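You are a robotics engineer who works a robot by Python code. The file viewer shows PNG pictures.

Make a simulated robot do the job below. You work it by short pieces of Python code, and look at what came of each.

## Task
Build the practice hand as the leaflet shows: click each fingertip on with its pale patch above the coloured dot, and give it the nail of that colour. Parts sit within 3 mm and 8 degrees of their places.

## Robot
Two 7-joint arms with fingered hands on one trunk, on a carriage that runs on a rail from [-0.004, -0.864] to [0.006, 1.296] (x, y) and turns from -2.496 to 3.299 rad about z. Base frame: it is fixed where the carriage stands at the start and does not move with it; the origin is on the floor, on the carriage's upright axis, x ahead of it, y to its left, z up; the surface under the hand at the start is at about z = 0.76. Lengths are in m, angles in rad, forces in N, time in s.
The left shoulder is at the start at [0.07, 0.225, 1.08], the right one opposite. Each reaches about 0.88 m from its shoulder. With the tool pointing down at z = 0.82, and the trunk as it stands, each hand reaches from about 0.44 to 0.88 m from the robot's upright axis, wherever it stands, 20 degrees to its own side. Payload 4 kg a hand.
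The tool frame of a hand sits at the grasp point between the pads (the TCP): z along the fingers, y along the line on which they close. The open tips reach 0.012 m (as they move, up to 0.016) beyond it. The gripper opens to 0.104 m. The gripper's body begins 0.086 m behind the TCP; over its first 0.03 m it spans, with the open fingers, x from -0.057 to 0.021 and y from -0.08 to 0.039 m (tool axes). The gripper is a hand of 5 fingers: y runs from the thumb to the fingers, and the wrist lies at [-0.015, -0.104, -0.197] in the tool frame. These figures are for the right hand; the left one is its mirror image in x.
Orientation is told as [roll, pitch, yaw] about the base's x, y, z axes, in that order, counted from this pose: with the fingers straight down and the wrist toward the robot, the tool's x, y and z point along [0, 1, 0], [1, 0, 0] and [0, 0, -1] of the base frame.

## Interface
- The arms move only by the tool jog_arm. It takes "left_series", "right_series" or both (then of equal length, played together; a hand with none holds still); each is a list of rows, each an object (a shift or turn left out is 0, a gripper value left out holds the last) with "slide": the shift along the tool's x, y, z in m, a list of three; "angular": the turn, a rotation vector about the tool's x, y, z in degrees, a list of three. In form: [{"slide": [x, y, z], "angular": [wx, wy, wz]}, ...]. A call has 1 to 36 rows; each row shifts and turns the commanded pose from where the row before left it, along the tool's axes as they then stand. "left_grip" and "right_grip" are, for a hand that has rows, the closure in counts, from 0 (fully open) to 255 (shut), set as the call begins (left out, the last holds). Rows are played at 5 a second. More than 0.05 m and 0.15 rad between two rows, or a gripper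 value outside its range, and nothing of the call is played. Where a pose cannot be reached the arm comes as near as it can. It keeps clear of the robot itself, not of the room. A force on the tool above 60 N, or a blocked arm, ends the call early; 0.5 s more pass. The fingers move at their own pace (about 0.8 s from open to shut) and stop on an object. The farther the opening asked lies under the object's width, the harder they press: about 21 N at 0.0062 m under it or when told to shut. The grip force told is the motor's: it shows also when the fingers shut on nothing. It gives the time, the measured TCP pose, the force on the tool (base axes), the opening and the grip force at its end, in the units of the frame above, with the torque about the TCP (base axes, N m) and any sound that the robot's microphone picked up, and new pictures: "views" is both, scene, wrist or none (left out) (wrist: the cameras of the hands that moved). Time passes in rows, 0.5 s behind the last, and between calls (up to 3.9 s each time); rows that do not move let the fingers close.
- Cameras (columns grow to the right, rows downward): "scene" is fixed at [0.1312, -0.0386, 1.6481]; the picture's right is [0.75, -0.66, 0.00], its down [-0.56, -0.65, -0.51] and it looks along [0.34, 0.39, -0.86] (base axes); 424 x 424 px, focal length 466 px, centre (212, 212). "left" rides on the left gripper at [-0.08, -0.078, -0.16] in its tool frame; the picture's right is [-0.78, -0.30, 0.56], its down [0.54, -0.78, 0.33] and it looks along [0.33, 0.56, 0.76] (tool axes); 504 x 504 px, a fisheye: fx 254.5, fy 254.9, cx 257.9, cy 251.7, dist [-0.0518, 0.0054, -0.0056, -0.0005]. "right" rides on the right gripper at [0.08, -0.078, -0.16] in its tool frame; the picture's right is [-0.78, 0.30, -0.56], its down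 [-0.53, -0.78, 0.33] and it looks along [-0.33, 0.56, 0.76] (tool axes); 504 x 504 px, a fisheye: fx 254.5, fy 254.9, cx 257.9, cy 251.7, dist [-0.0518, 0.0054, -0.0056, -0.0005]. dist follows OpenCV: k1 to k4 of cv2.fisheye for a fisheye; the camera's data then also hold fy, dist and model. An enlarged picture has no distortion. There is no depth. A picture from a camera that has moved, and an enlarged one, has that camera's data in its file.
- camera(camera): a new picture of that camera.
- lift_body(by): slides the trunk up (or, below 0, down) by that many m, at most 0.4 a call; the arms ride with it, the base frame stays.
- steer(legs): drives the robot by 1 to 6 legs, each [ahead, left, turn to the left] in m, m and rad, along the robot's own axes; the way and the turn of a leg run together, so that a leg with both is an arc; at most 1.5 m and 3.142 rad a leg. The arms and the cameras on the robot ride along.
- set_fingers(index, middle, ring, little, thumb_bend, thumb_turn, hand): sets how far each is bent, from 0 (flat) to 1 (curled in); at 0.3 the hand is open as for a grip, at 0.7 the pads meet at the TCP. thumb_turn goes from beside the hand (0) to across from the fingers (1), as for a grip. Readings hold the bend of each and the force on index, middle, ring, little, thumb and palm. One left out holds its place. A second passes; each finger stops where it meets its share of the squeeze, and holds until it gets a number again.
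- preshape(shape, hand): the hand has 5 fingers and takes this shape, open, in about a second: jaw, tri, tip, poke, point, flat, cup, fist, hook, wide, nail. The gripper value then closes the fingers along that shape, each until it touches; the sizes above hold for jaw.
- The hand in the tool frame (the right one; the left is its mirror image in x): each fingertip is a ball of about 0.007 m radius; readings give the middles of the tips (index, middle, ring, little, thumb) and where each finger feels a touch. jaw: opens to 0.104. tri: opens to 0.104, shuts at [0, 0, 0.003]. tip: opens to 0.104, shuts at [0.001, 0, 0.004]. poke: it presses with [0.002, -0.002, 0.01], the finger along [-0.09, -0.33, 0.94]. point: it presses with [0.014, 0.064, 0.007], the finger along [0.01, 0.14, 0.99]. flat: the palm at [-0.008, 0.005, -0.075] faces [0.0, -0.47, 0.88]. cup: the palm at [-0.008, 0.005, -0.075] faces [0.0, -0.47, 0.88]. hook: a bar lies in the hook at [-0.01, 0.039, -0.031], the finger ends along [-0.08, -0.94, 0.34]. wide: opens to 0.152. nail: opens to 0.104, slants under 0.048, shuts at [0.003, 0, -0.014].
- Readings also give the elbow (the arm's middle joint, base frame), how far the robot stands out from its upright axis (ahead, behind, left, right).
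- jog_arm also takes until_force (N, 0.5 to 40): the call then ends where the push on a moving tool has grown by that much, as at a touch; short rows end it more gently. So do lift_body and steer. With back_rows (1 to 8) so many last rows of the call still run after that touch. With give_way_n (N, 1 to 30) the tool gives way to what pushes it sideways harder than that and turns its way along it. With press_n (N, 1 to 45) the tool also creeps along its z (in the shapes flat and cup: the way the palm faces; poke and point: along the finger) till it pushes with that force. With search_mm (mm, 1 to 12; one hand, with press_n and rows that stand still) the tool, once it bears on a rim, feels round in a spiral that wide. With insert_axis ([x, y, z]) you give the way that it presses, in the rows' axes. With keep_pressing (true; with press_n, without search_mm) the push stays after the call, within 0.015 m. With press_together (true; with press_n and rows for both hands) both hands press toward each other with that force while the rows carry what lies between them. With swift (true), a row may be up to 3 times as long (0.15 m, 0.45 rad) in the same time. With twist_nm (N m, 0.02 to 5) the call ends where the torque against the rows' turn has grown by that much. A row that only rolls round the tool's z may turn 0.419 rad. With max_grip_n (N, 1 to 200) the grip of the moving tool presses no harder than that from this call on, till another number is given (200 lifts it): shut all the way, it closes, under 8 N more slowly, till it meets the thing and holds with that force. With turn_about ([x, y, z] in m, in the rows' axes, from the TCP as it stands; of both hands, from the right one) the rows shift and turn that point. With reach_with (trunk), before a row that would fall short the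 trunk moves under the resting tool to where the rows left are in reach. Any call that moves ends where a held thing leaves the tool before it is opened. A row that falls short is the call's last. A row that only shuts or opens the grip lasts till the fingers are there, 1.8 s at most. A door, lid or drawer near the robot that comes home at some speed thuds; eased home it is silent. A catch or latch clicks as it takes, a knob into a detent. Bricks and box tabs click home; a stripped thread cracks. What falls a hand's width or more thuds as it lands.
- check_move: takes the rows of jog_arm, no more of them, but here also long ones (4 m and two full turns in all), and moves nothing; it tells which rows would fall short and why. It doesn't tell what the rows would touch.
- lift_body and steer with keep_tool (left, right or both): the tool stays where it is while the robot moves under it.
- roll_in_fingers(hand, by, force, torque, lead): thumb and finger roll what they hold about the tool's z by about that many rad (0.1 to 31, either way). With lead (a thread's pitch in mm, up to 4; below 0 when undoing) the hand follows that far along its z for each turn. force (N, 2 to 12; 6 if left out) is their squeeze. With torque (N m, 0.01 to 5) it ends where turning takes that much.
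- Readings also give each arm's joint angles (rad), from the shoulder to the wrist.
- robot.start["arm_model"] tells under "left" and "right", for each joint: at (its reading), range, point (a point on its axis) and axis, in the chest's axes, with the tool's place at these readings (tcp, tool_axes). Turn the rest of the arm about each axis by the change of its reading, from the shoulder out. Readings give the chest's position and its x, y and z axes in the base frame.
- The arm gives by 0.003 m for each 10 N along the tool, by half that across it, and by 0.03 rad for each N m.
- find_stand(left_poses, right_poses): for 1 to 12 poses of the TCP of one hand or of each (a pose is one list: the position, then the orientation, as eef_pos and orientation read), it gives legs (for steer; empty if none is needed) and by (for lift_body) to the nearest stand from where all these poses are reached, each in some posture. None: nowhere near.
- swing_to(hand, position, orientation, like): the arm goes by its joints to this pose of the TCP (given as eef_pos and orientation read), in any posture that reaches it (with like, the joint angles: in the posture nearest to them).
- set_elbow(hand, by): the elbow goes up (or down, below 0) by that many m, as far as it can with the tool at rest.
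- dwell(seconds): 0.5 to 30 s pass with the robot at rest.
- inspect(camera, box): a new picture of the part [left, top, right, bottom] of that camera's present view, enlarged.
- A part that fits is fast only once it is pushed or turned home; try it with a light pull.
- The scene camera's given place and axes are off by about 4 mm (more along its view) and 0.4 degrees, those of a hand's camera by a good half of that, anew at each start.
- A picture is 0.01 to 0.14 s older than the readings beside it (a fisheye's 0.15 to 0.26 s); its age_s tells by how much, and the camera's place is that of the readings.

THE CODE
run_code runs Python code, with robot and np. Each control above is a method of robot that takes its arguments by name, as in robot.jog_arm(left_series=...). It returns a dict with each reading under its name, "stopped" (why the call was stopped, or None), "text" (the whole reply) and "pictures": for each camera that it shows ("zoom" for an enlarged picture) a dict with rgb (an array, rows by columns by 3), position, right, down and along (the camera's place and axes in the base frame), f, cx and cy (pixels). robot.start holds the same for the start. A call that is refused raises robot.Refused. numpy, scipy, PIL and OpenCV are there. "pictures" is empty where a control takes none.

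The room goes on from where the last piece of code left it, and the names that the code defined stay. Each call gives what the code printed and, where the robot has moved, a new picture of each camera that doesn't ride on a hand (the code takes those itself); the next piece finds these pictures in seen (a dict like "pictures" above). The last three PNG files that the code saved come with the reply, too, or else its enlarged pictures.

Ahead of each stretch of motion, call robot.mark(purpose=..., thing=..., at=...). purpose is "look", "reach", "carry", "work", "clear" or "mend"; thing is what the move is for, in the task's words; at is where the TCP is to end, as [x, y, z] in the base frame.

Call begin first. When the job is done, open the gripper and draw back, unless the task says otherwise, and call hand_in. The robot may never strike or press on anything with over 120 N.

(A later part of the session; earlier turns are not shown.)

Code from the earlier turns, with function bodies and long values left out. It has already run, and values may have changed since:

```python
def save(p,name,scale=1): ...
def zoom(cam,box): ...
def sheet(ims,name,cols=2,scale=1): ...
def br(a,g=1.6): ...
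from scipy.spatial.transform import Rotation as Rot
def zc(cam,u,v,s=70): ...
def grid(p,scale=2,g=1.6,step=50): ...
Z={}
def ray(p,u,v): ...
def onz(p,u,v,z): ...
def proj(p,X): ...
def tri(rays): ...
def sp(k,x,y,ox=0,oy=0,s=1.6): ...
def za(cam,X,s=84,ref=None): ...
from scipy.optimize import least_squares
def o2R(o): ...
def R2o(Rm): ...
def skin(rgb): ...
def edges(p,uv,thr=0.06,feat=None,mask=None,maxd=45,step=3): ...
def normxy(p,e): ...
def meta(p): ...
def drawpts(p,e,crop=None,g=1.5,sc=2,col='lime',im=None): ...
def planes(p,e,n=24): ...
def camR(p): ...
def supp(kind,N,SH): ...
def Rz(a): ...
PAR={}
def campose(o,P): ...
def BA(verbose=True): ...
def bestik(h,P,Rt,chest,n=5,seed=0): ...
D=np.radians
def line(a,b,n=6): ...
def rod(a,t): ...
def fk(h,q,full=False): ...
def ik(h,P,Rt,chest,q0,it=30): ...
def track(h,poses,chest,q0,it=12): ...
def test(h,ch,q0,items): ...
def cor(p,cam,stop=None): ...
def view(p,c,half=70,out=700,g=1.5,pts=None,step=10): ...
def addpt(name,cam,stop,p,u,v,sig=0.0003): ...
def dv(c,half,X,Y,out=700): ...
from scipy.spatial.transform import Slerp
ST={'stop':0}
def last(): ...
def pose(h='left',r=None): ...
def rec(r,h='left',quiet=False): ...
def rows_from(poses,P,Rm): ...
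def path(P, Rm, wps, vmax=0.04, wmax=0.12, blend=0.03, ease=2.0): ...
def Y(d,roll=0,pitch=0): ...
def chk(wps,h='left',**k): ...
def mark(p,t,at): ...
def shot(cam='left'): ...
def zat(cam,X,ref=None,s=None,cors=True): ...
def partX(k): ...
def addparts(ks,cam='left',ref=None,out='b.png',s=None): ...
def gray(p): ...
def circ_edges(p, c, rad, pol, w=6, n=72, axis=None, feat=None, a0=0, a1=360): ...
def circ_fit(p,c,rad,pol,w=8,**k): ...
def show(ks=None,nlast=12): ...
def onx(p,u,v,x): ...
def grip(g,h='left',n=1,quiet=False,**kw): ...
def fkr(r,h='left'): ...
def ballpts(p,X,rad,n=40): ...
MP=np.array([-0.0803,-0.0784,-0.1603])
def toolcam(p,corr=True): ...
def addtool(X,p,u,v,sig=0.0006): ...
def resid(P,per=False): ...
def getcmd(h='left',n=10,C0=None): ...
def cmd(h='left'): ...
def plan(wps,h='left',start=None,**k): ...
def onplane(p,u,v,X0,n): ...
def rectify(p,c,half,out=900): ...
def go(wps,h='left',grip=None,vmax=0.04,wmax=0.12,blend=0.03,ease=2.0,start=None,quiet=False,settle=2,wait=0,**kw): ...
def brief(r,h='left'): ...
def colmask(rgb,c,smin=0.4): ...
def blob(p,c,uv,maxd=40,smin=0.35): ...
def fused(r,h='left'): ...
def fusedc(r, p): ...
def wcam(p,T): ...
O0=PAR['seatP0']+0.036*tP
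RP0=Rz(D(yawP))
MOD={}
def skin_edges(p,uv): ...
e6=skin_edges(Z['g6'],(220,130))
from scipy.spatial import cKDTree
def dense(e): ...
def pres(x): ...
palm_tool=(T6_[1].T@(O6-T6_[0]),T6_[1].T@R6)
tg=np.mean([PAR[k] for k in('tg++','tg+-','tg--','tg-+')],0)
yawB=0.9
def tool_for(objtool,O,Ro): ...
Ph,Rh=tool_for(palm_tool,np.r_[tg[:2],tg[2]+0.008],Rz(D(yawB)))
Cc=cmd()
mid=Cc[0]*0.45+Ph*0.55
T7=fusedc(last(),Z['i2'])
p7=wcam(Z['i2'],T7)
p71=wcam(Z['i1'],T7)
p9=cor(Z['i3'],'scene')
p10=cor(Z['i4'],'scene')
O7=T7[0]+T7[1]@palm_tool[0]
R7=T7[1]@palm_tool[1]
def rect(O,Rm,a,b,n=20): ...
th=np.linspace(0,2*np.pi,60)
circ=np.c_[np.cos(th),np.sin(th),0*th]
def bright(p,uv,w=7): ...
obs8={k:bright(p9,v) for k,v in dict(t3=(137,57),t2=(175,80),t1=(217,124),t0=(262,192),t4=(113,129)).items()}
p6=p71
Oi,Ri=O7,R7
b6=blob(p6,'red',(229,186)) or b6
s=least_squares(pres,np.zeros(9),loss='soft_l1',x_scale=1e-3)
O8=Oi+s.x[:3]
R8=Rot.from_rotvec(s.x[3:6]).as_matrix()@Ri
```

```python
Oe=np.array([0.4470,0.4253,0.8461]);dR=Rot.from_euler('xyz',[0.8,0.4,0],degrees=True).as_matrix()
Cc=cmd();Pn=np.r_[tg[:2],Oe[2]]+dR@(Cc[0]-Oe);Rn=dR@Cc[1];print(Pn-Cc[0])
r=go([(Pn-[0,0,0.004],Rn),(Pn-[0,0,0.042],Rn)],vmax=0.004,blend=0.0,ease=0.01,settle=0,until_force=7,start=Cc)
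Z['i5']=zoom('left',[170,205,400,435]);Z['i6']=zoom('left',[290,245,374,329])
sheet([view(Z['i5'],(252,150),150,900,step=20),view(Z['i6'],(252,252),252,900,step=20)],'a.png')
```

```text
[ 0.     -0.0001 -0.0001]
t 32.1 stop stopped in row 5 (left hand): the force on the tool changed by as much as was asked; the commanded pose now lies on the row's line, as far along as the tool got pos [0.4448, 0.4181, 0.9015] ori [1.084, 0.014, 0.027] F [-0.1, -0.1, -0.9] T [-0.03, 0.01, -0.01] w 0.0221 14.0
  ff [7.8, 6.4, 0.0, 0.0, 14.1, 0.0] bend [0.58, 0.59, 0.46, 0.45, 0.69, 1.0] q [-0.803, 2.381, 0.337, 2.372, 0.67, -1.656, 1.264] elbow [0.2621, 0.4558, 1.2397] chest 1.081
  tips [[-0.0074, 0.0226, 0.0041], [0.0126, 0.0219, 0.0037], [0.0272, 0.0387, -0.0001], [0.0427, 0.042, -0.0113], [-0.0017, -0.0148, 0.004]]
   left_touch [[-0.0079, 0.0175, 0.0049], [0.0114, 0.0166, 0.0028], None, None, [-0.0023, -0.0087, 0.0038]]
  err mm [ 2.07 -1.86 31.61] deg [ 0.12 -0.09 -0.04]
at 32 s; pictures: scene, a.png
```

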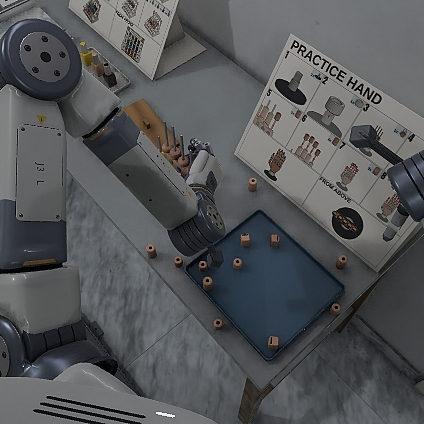

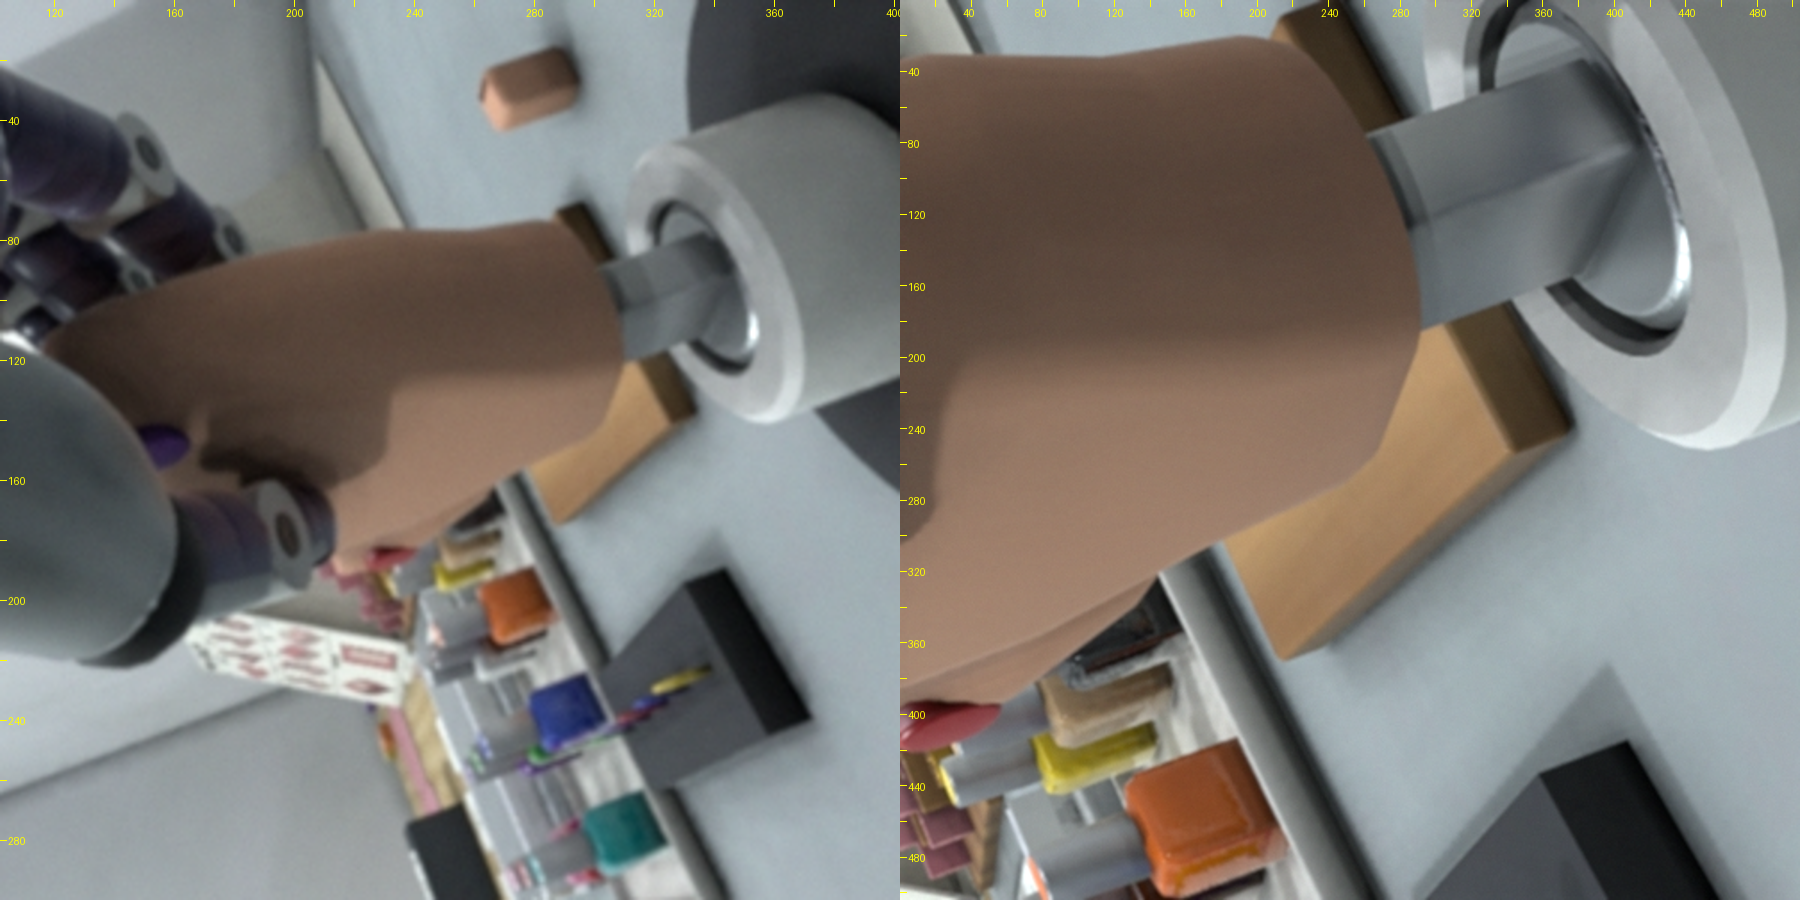

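```python
Z['i7']=zat('scene',np.r_[tg[:2],0.945],s=90)
T7=fusedc(last(),Z['i6']);p7=wcam(Z['i6'],T7);p71=wcam(Z['i5'],T7);p9=cor(Z['i7'],'scene')
O7=T7[0]+T7[1]@palm_tool[0];R7=T7[1]@palm_tool[1];print(T7[0],O7,np.degrees(Rot.from_matrix(R7).as_euler('xyz')),tg, cmd()[0])
pr={k:proj(p9,O7+R7@MOD[k])+[-6,-1] for k in MOD}
obs8={k:bright(p9,pr[k]) for k in('t0','t1','t2','t3','t4')}
for c in('yel','grn','blu'): obs8[c]=np.array(blob(p9,c,pr[c],maxd=15)[1:3])
p8=p9;p6=p71;Oi,Ri=O7,R7;b6=blob(p6,'red',(229,186)) or b6
e7=skin_edges(Z['i5'],(220,130));tr6=cKDTree(dense(e7))
s=least_squares(pres,np.zeros(9),loss='soft_l1',x_scale=1e-3);print(s.x);print(np.round(s.fun,1))
O8=Oi+s.x[:3];R8=Rot.from_rotvec(s.x[3:6]).as_matrix()@Ri;print(O8,np.degrees(Rot.from_matrix(R8).as_euler('xyz')))
tb=tg-[0,0,0.0285]
sheet([view(Z['i6'],(300,150),160,900,pts=[(proj(p7,rect(tg,Rz(D(yawB)),.003,.01)),'red'),(proj(p7,rect(tb,Rz(D(yawB)),.005,.012)),'red'),(proj(p7,rect(O8,R8,.005,.012)),'lime'),(proj(p7,O8+(circ*[.0165,.025,0])@R8.T),'cyan')]),
 view(Z['i7'],(190,180),140,900,pts=[(proj(p9,np.array([O8+R8@MOD[k] for k in MOD])),'red'),(np.array(list(obs8.values())),'lime')])],'a.png')
```

```text
[0.4445 0.4187 0.9022] [0.448  0.4259 0.8369] [0.8814 0.2493 0.8328] [0.4466 0.4261 0.8385] [0.4427 0.4196 0.9016]
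[-0.0007 -0.0018  0.0005 -0.0258  0.0054 -0.0031 -0.0006  0.0018  0.0003]
[ 1.7 -0.   0.7 -1.1 -0.8  0.6 -0.7  0.9  5.7 -0.6 -0.3  3.9 -0.1 -0.2 -0.6 -0.7  0.3  0.1  0.1  0.   0.1  0.1  0.1  0.   0.   0.2  0.3  0.2  0.1  0.1  0.4
  0.4  0.   0.1  0.1  0.3  0.1  0.3  0.4  0.5  0.4  0.3  0.2  0.1  0.1  0.1  0.   0.1  0.   0.1  0.2  0.2  0.2  0.1  0.1  0.1  0.2  0.5  0.5  0.5  0.3  0.2
  0.3  0.2  0.2 -0.8  2.6  0.5 -0.1 -0.4  0.1 -0.5  0.1 -0.1]
[0.4474 0.4241 0.8373] [-0.592   0.5764  0.6419]
at 32 s; pictures: scene, a.png
```

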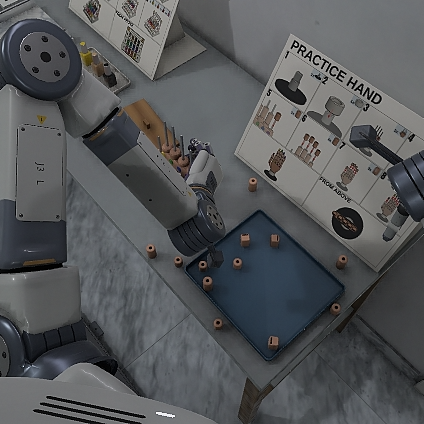

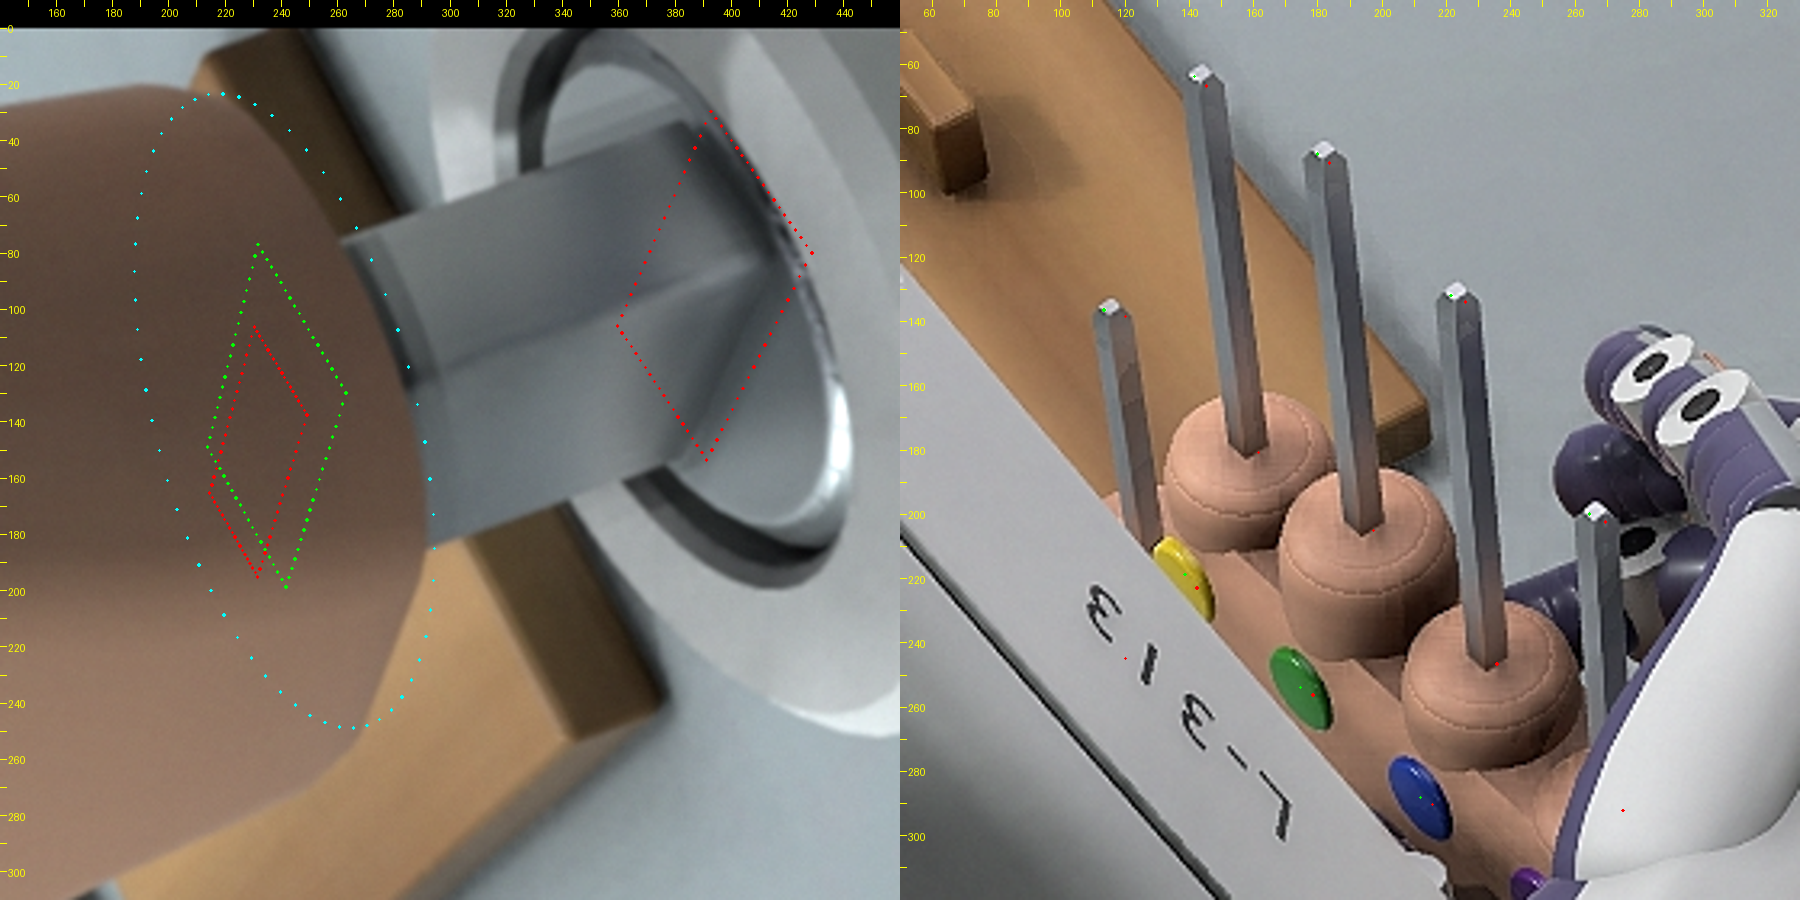

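```python
Cc=cmd();Pn=Cc[0]+[-0.0018,0.0009,0]
r=go([(Pn,Cc[1]),(Pn-[0,0,0.031],Cc[1])],vmax=0.003,blend=0.0,ease=0.01,settle=0,until_force=10,start=Cc)
Z['i5']=zoom('left',[170,205,400,435]);Z['i6']=zoom('left',[290,245,374,329])
sheet([view(Z['i5'],(252,150),150,900,step=20),view(Z['i6'],(252,252),252,900,step=20)],'a.png');print(cmd()[0])
```

```text
t 35.1 stop stopped in row 12 (left hand): the force on the tool changed by as much as was asked; the commanded pose now lies on the row's line, as far along as the tool got pos [0.4413, 0.4181, 0.8768] ori [1.083, 0.011, 0.025] F [1.7, -2.7, 1.6] T [-0.05, 0.0, -0.04] w 0.0221 15.0
  ff [8.4, 7.3, 0.1, 0.0, 14.0, 0.0] bend [0.58, 0.59, 0.46, 0.45, 0.69, 1.0] q [-0.894, 2.393, 0.335, 2.356, 0.621, -1.676, 1.323] elbow [0.2787, 0.4524, 1.2237] chest 1.0802
  tips [[-0.0074, 0.0226, 0.0041], [0.0126, 0.0219, 0.0037], [0.0272, 0.0387, -0.0001], [0.0427, 0.042, -0.0113], [-0.0028, -0.0129, 0.0043]]
   left_touch [[-0.007, 0.0189, 0.0032], [0.0118, 0.0165, 0.0028], None, None, [-0.0013, -0.008, 0.0038]]
  err mm [ 0.41 -2.36  6.21] deg [ 0.09 -0.29 -0.16]
[0.4402 0.4207 0.8767]
at 35 s; pictures: scene, a.png
```

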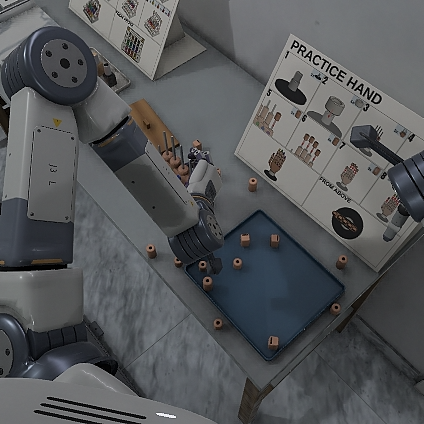

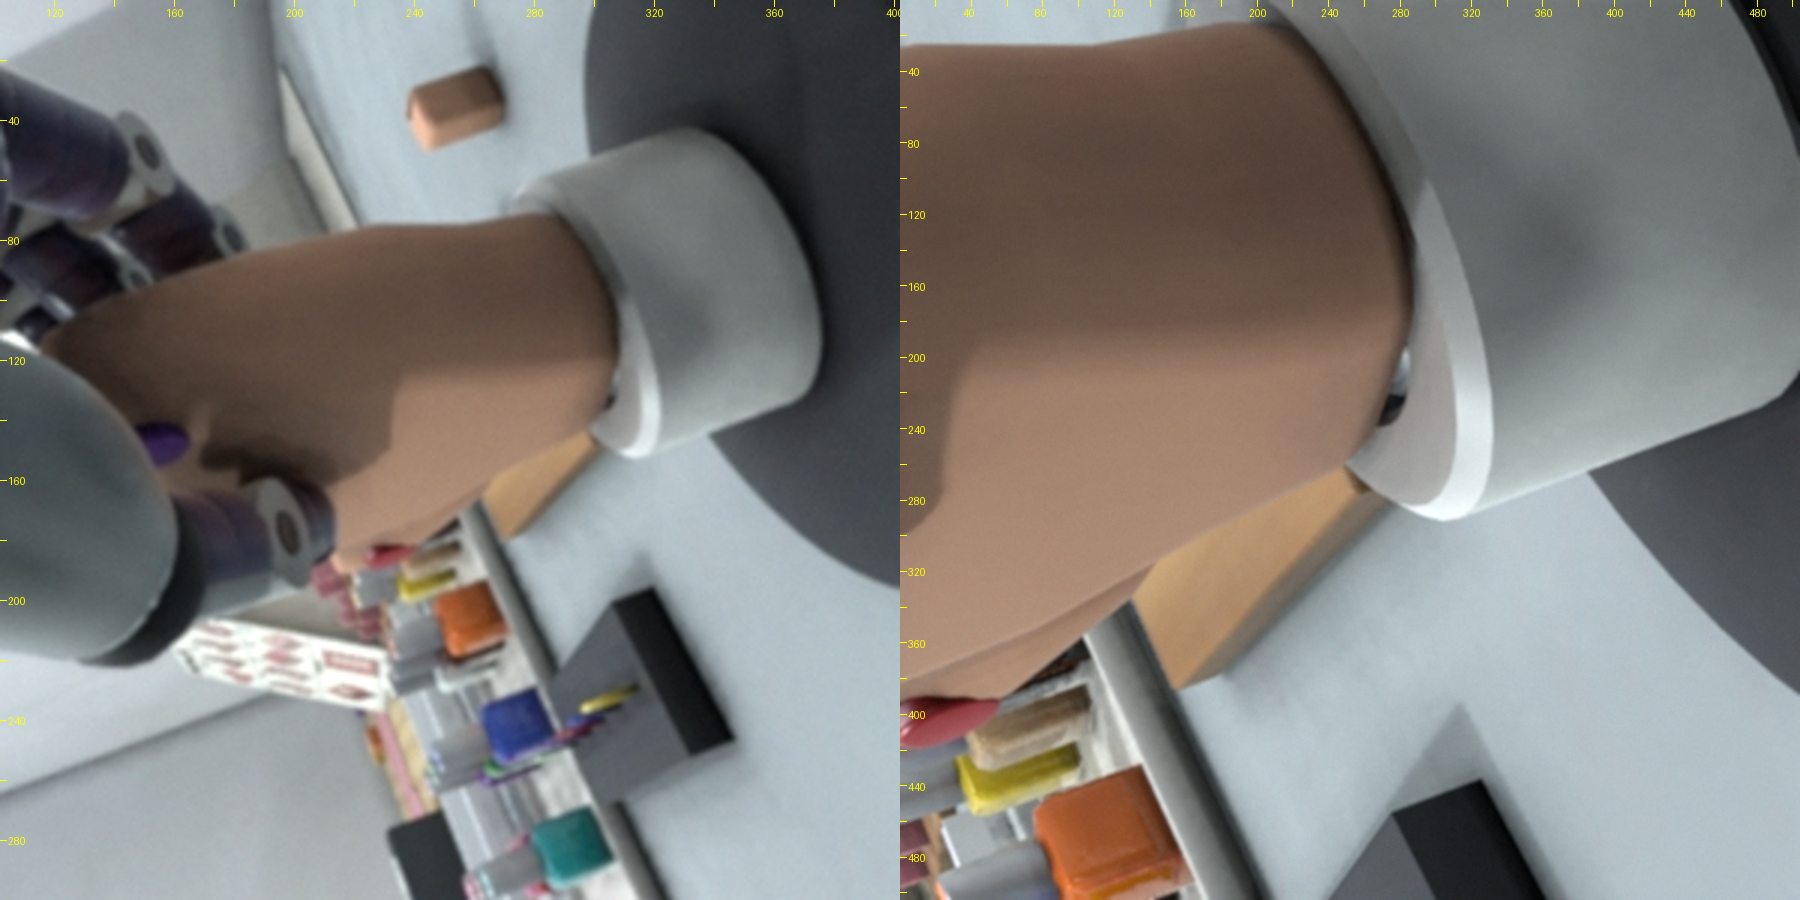

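```python
mark('work','palm',[0.4413,0.418,0.875])
Cc=cmd();Pn=Cc[0]+[0.0007,-0.001,0]
r=go([(Pn-[0,0,0.008],Cc[1])],vmax=0.002,blend=0.0,ease=0.01,settle=0,until_force=16,start=Cc)
Z['i8']=zoom('left',[290,245,374,329])
sheet([view(Z['i6'],(252,252),252,900,step=20),view(Z['i8'],(252,252),252,900,step=20)],'a.png');print(cmd()[0])
```

```text
t 36.4 stop None pos [0.441, 0.4178, 0.8765] ori [1.091, 0.001, 0.026] F [0.4, -0.4, 15.9] T [0.09, -0.19, 0.04] w 0.0225 16.7
  ff [8.9, 8.7, 0.0, 0.0, 15.7, 0.0] bend [0.58, 0.59, 0.46, 0.45, 0.69, 1.0] q [-0.915, 2.396, 0.337, 2.349, 0.607, -1.688, 1.337] elbow [0.2834, 0.4501, 1.2206] chest 1.0803
  tips [[-0.0074, 0.0226, 0.0041], [0.0132, 0.0212, 0.0029], [0.0272, 0.0387, -0.0001], [0.0427, 0.042, -0.0113], [-0.0004, -0.0127, 0.0043]]
   left_touch [[-0.0075, 0.0181, 0.0041], [0.013, 0.0174, 0.0038], None, None, [0.0002, -0.0075, 0.0042]]
  err mm [ 0.07 -1.91  7.79] deg [ 0.57 -0.83 -0.09]
[0.4413 0.42   0.8686]
at 36 s; pictures: scene, a.png
```

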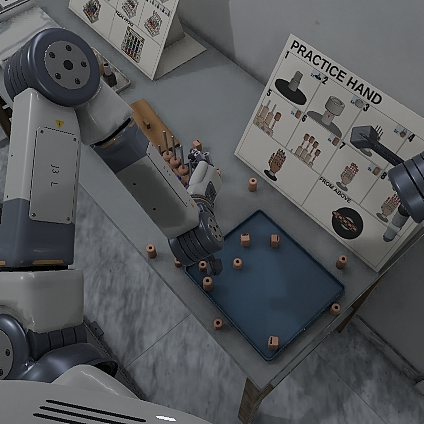

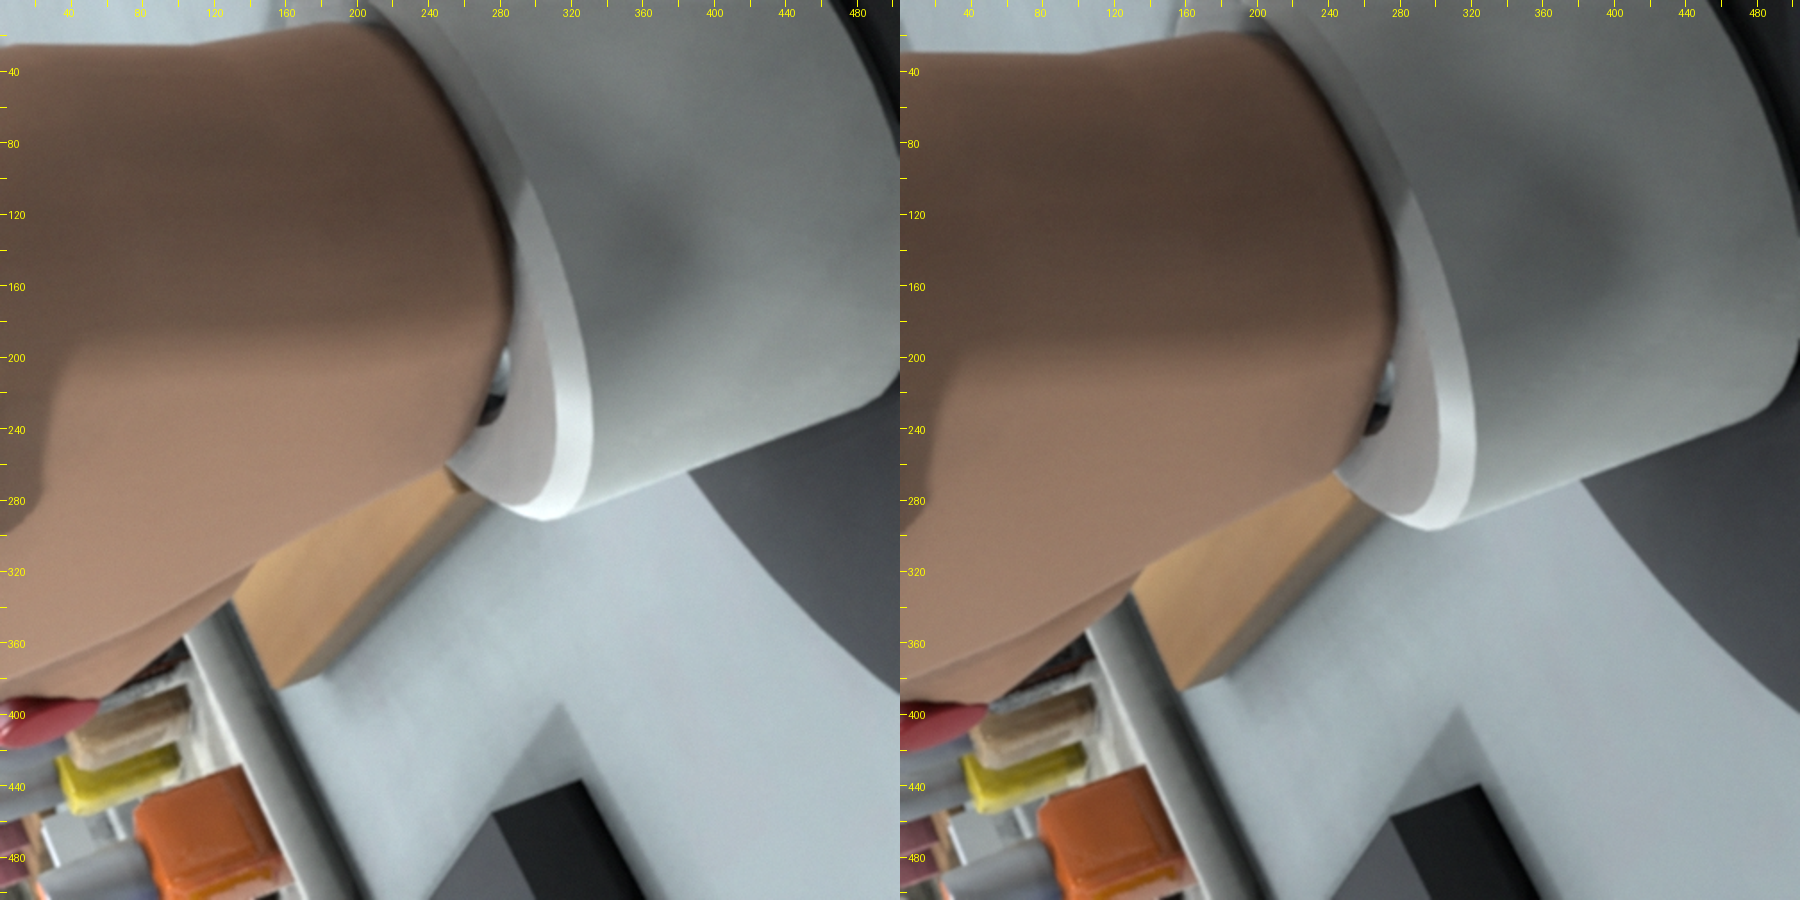

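```python
Cc=cmd();P,Rm=pose()
mark('clear','palm',P-0.085*Rm[:,2])
P1=Cc[0]+[0,-0.001,0.0075]
r=go([(P1,Cc[1])],vmax=0.02,settle=0,start=Cc,quiet=True);print(r['left_contact_force'])
r=go([(P1-0.085*Cc[1][:,2],Cc[1])],grip=80,wait=2,vmax=0.03,start=(P1,Cc[1]))
Lp=shot();sheet([br(Lp['rgb'],1.6)],'a.png',1,2)
```

```text
[1.6, -1.5, 3.6]
t 39.6 stop None pos [0.4435, 0.3461, 0.9158] ori [1.084, 0.013, 0.027] F [-0.1, 0.1, -0.3] T [-0.01, 0.01, 0.01] w 0.0719 0.0
  ff [0.0, 0.1, 0.0, 0.0, 0.0, 0.0] bend [0.43, 0.42, 0.43, 0.43, 0.42, 0.99] q [-0.913, 2.555, 0.588, 2.372, 0.895, -1.798, 1.34] elbow [0.3106, 0.4034, 1.2462] chest 1.08
  tips [[-0.0068, 0.0426, 0.0034], [0.0114, 0.0431, 0.0036], [0.0279, 0.0431, -0.0003], [0.0431, 0.0458, -0.0131], [0.0, -0.0429, 0.003]]
   left_mean force [-0.24, -0.28, 0.54]
  err mm [-0.45  2.04 -0.24] deg [ 0.15 -0.14 -0.03]
at 40 s; pictures: scene, a.png
```

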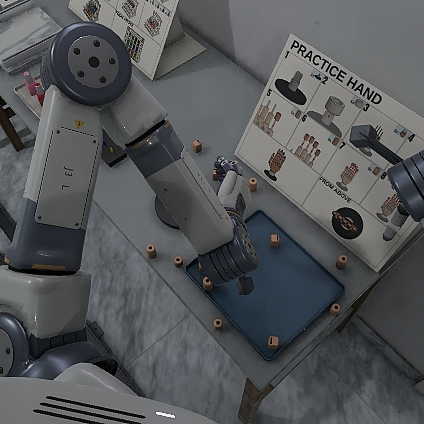

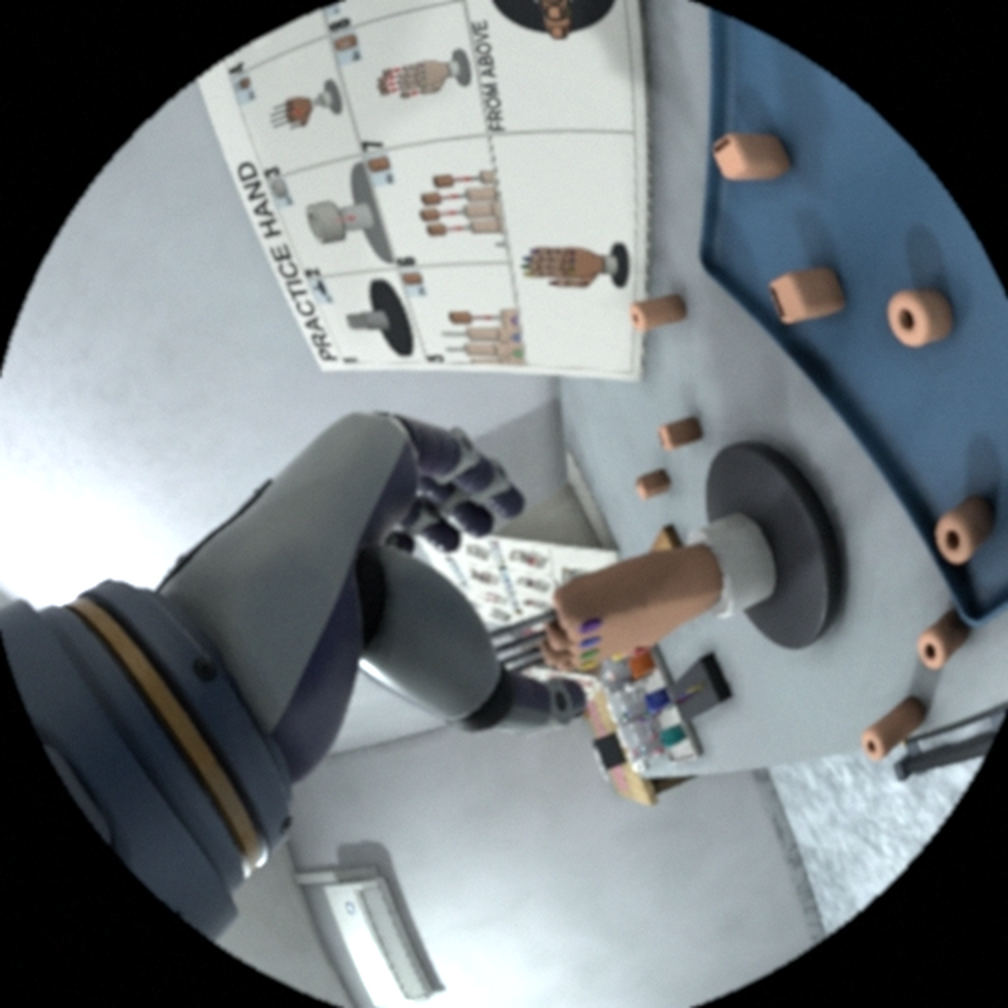

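```python
addparts(['T4','T3','S3','T2','T1','S2','S1','L3'],ref=Lp)
Ob=np.r_[tg[:2],0.8115];Rb=Rz(D(yawB))
Z['d1']=zat('left',Ob+Rb@MOD['blu'],Lp);stD=ST['stop']
def capsule(a,b,r):
    n=max(2,int(np.linalg.norm(np.array(b)-a)/(r*0.6))+1);return [(x,r) for x in np.linspace(a,b,n)]
def handsph(open_=0.025):
    S=[]
    S+=[(np.array([0.015,-0.104,-0.197]),0.052)]
    S+=capsule(np.array([0.015,-0.09,-0.178]),np.array([0.015,-0.066,-0.146]),0.040)
    for x in(-0.002,0.018,0.038): S+=capsule(np.array([x,-0.048,-0.118]),np.array([x,0.022,-0.085]),0.020)
    S+=[(np.array([-0.083,-0.083,-0.168]),0.028)]+capsule(np.array([-0.08,-0.085,-0.175]),np.array([-0.02,-0.10,-0.19]),0.012)
    S+=capsule(np.array([0,-0.042,-0.095]),np.array([0,-0.022-open_*.55,-0.055]),0.021)+capsule(np.array([0,-0.02-open_*.6,-0.04]),np.array([0,-open_,0.002]),0.009)
    S+=capsule(np.array([-0.008,0.03,-0.07]),np.array([-0.006,0.022+open_*.55,-0.03]),0.010)+capsule(np.array([-0.006,0.022+open_*.55,-0.03]),np.array([-0.003,open_,0.003]),0.008)
    for x in(0.01,0.026,0.04): S+=capsule(np.array([x,0.03,-0.07]),np.array([x,0.018,-0.042]),0.009)+capsule(np.array([x,0.018,-0.042]),np.array([x,-0.008,-0.053]),0.008)
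    return np.array([s[0] for s in S]),np.array([s[1] for s in S])
def armsph(q,chest,h='left'):
    pts=fk(h,q,True)[2]+chest;S=capsule(pts[1],pts[3],0.058)+capsule(pts[3],pts[5],0.046)+[(pts[3],0.07)]
    return np.array([s[0] for s in S]),np.array([s[1] for s in S])
p=cor(shot('scene'),'scene');P,Rm=pose();Hc,Hr=handsph(0.043);Ac,Ar=armsph(last()['left_joint angles'],np.array([0,0,1.08]))
pts=[(ballpts(p,c,r_),'lime') for c,r_ in zip(Ac,Ar)]+[(ballpts(p,P+Rm@c,r_,24),'red') for c,r_ in zip(Hc,Hr)]
view(p,(170,180),170,1360,step=20,pts=pts).save('a.png')
q=toolcam(Lp);view(Lp,(252,252),252,1008,step=20,pts=[(ballpts(q,c,r_,40),'red') for c,r_ in zip(Hc,Hr) if np.linalg.norm(c-MP)>r_+0.02]).save('c.png')
```

```text
at 40 s; pictures: b.png, a.png, c.png
```

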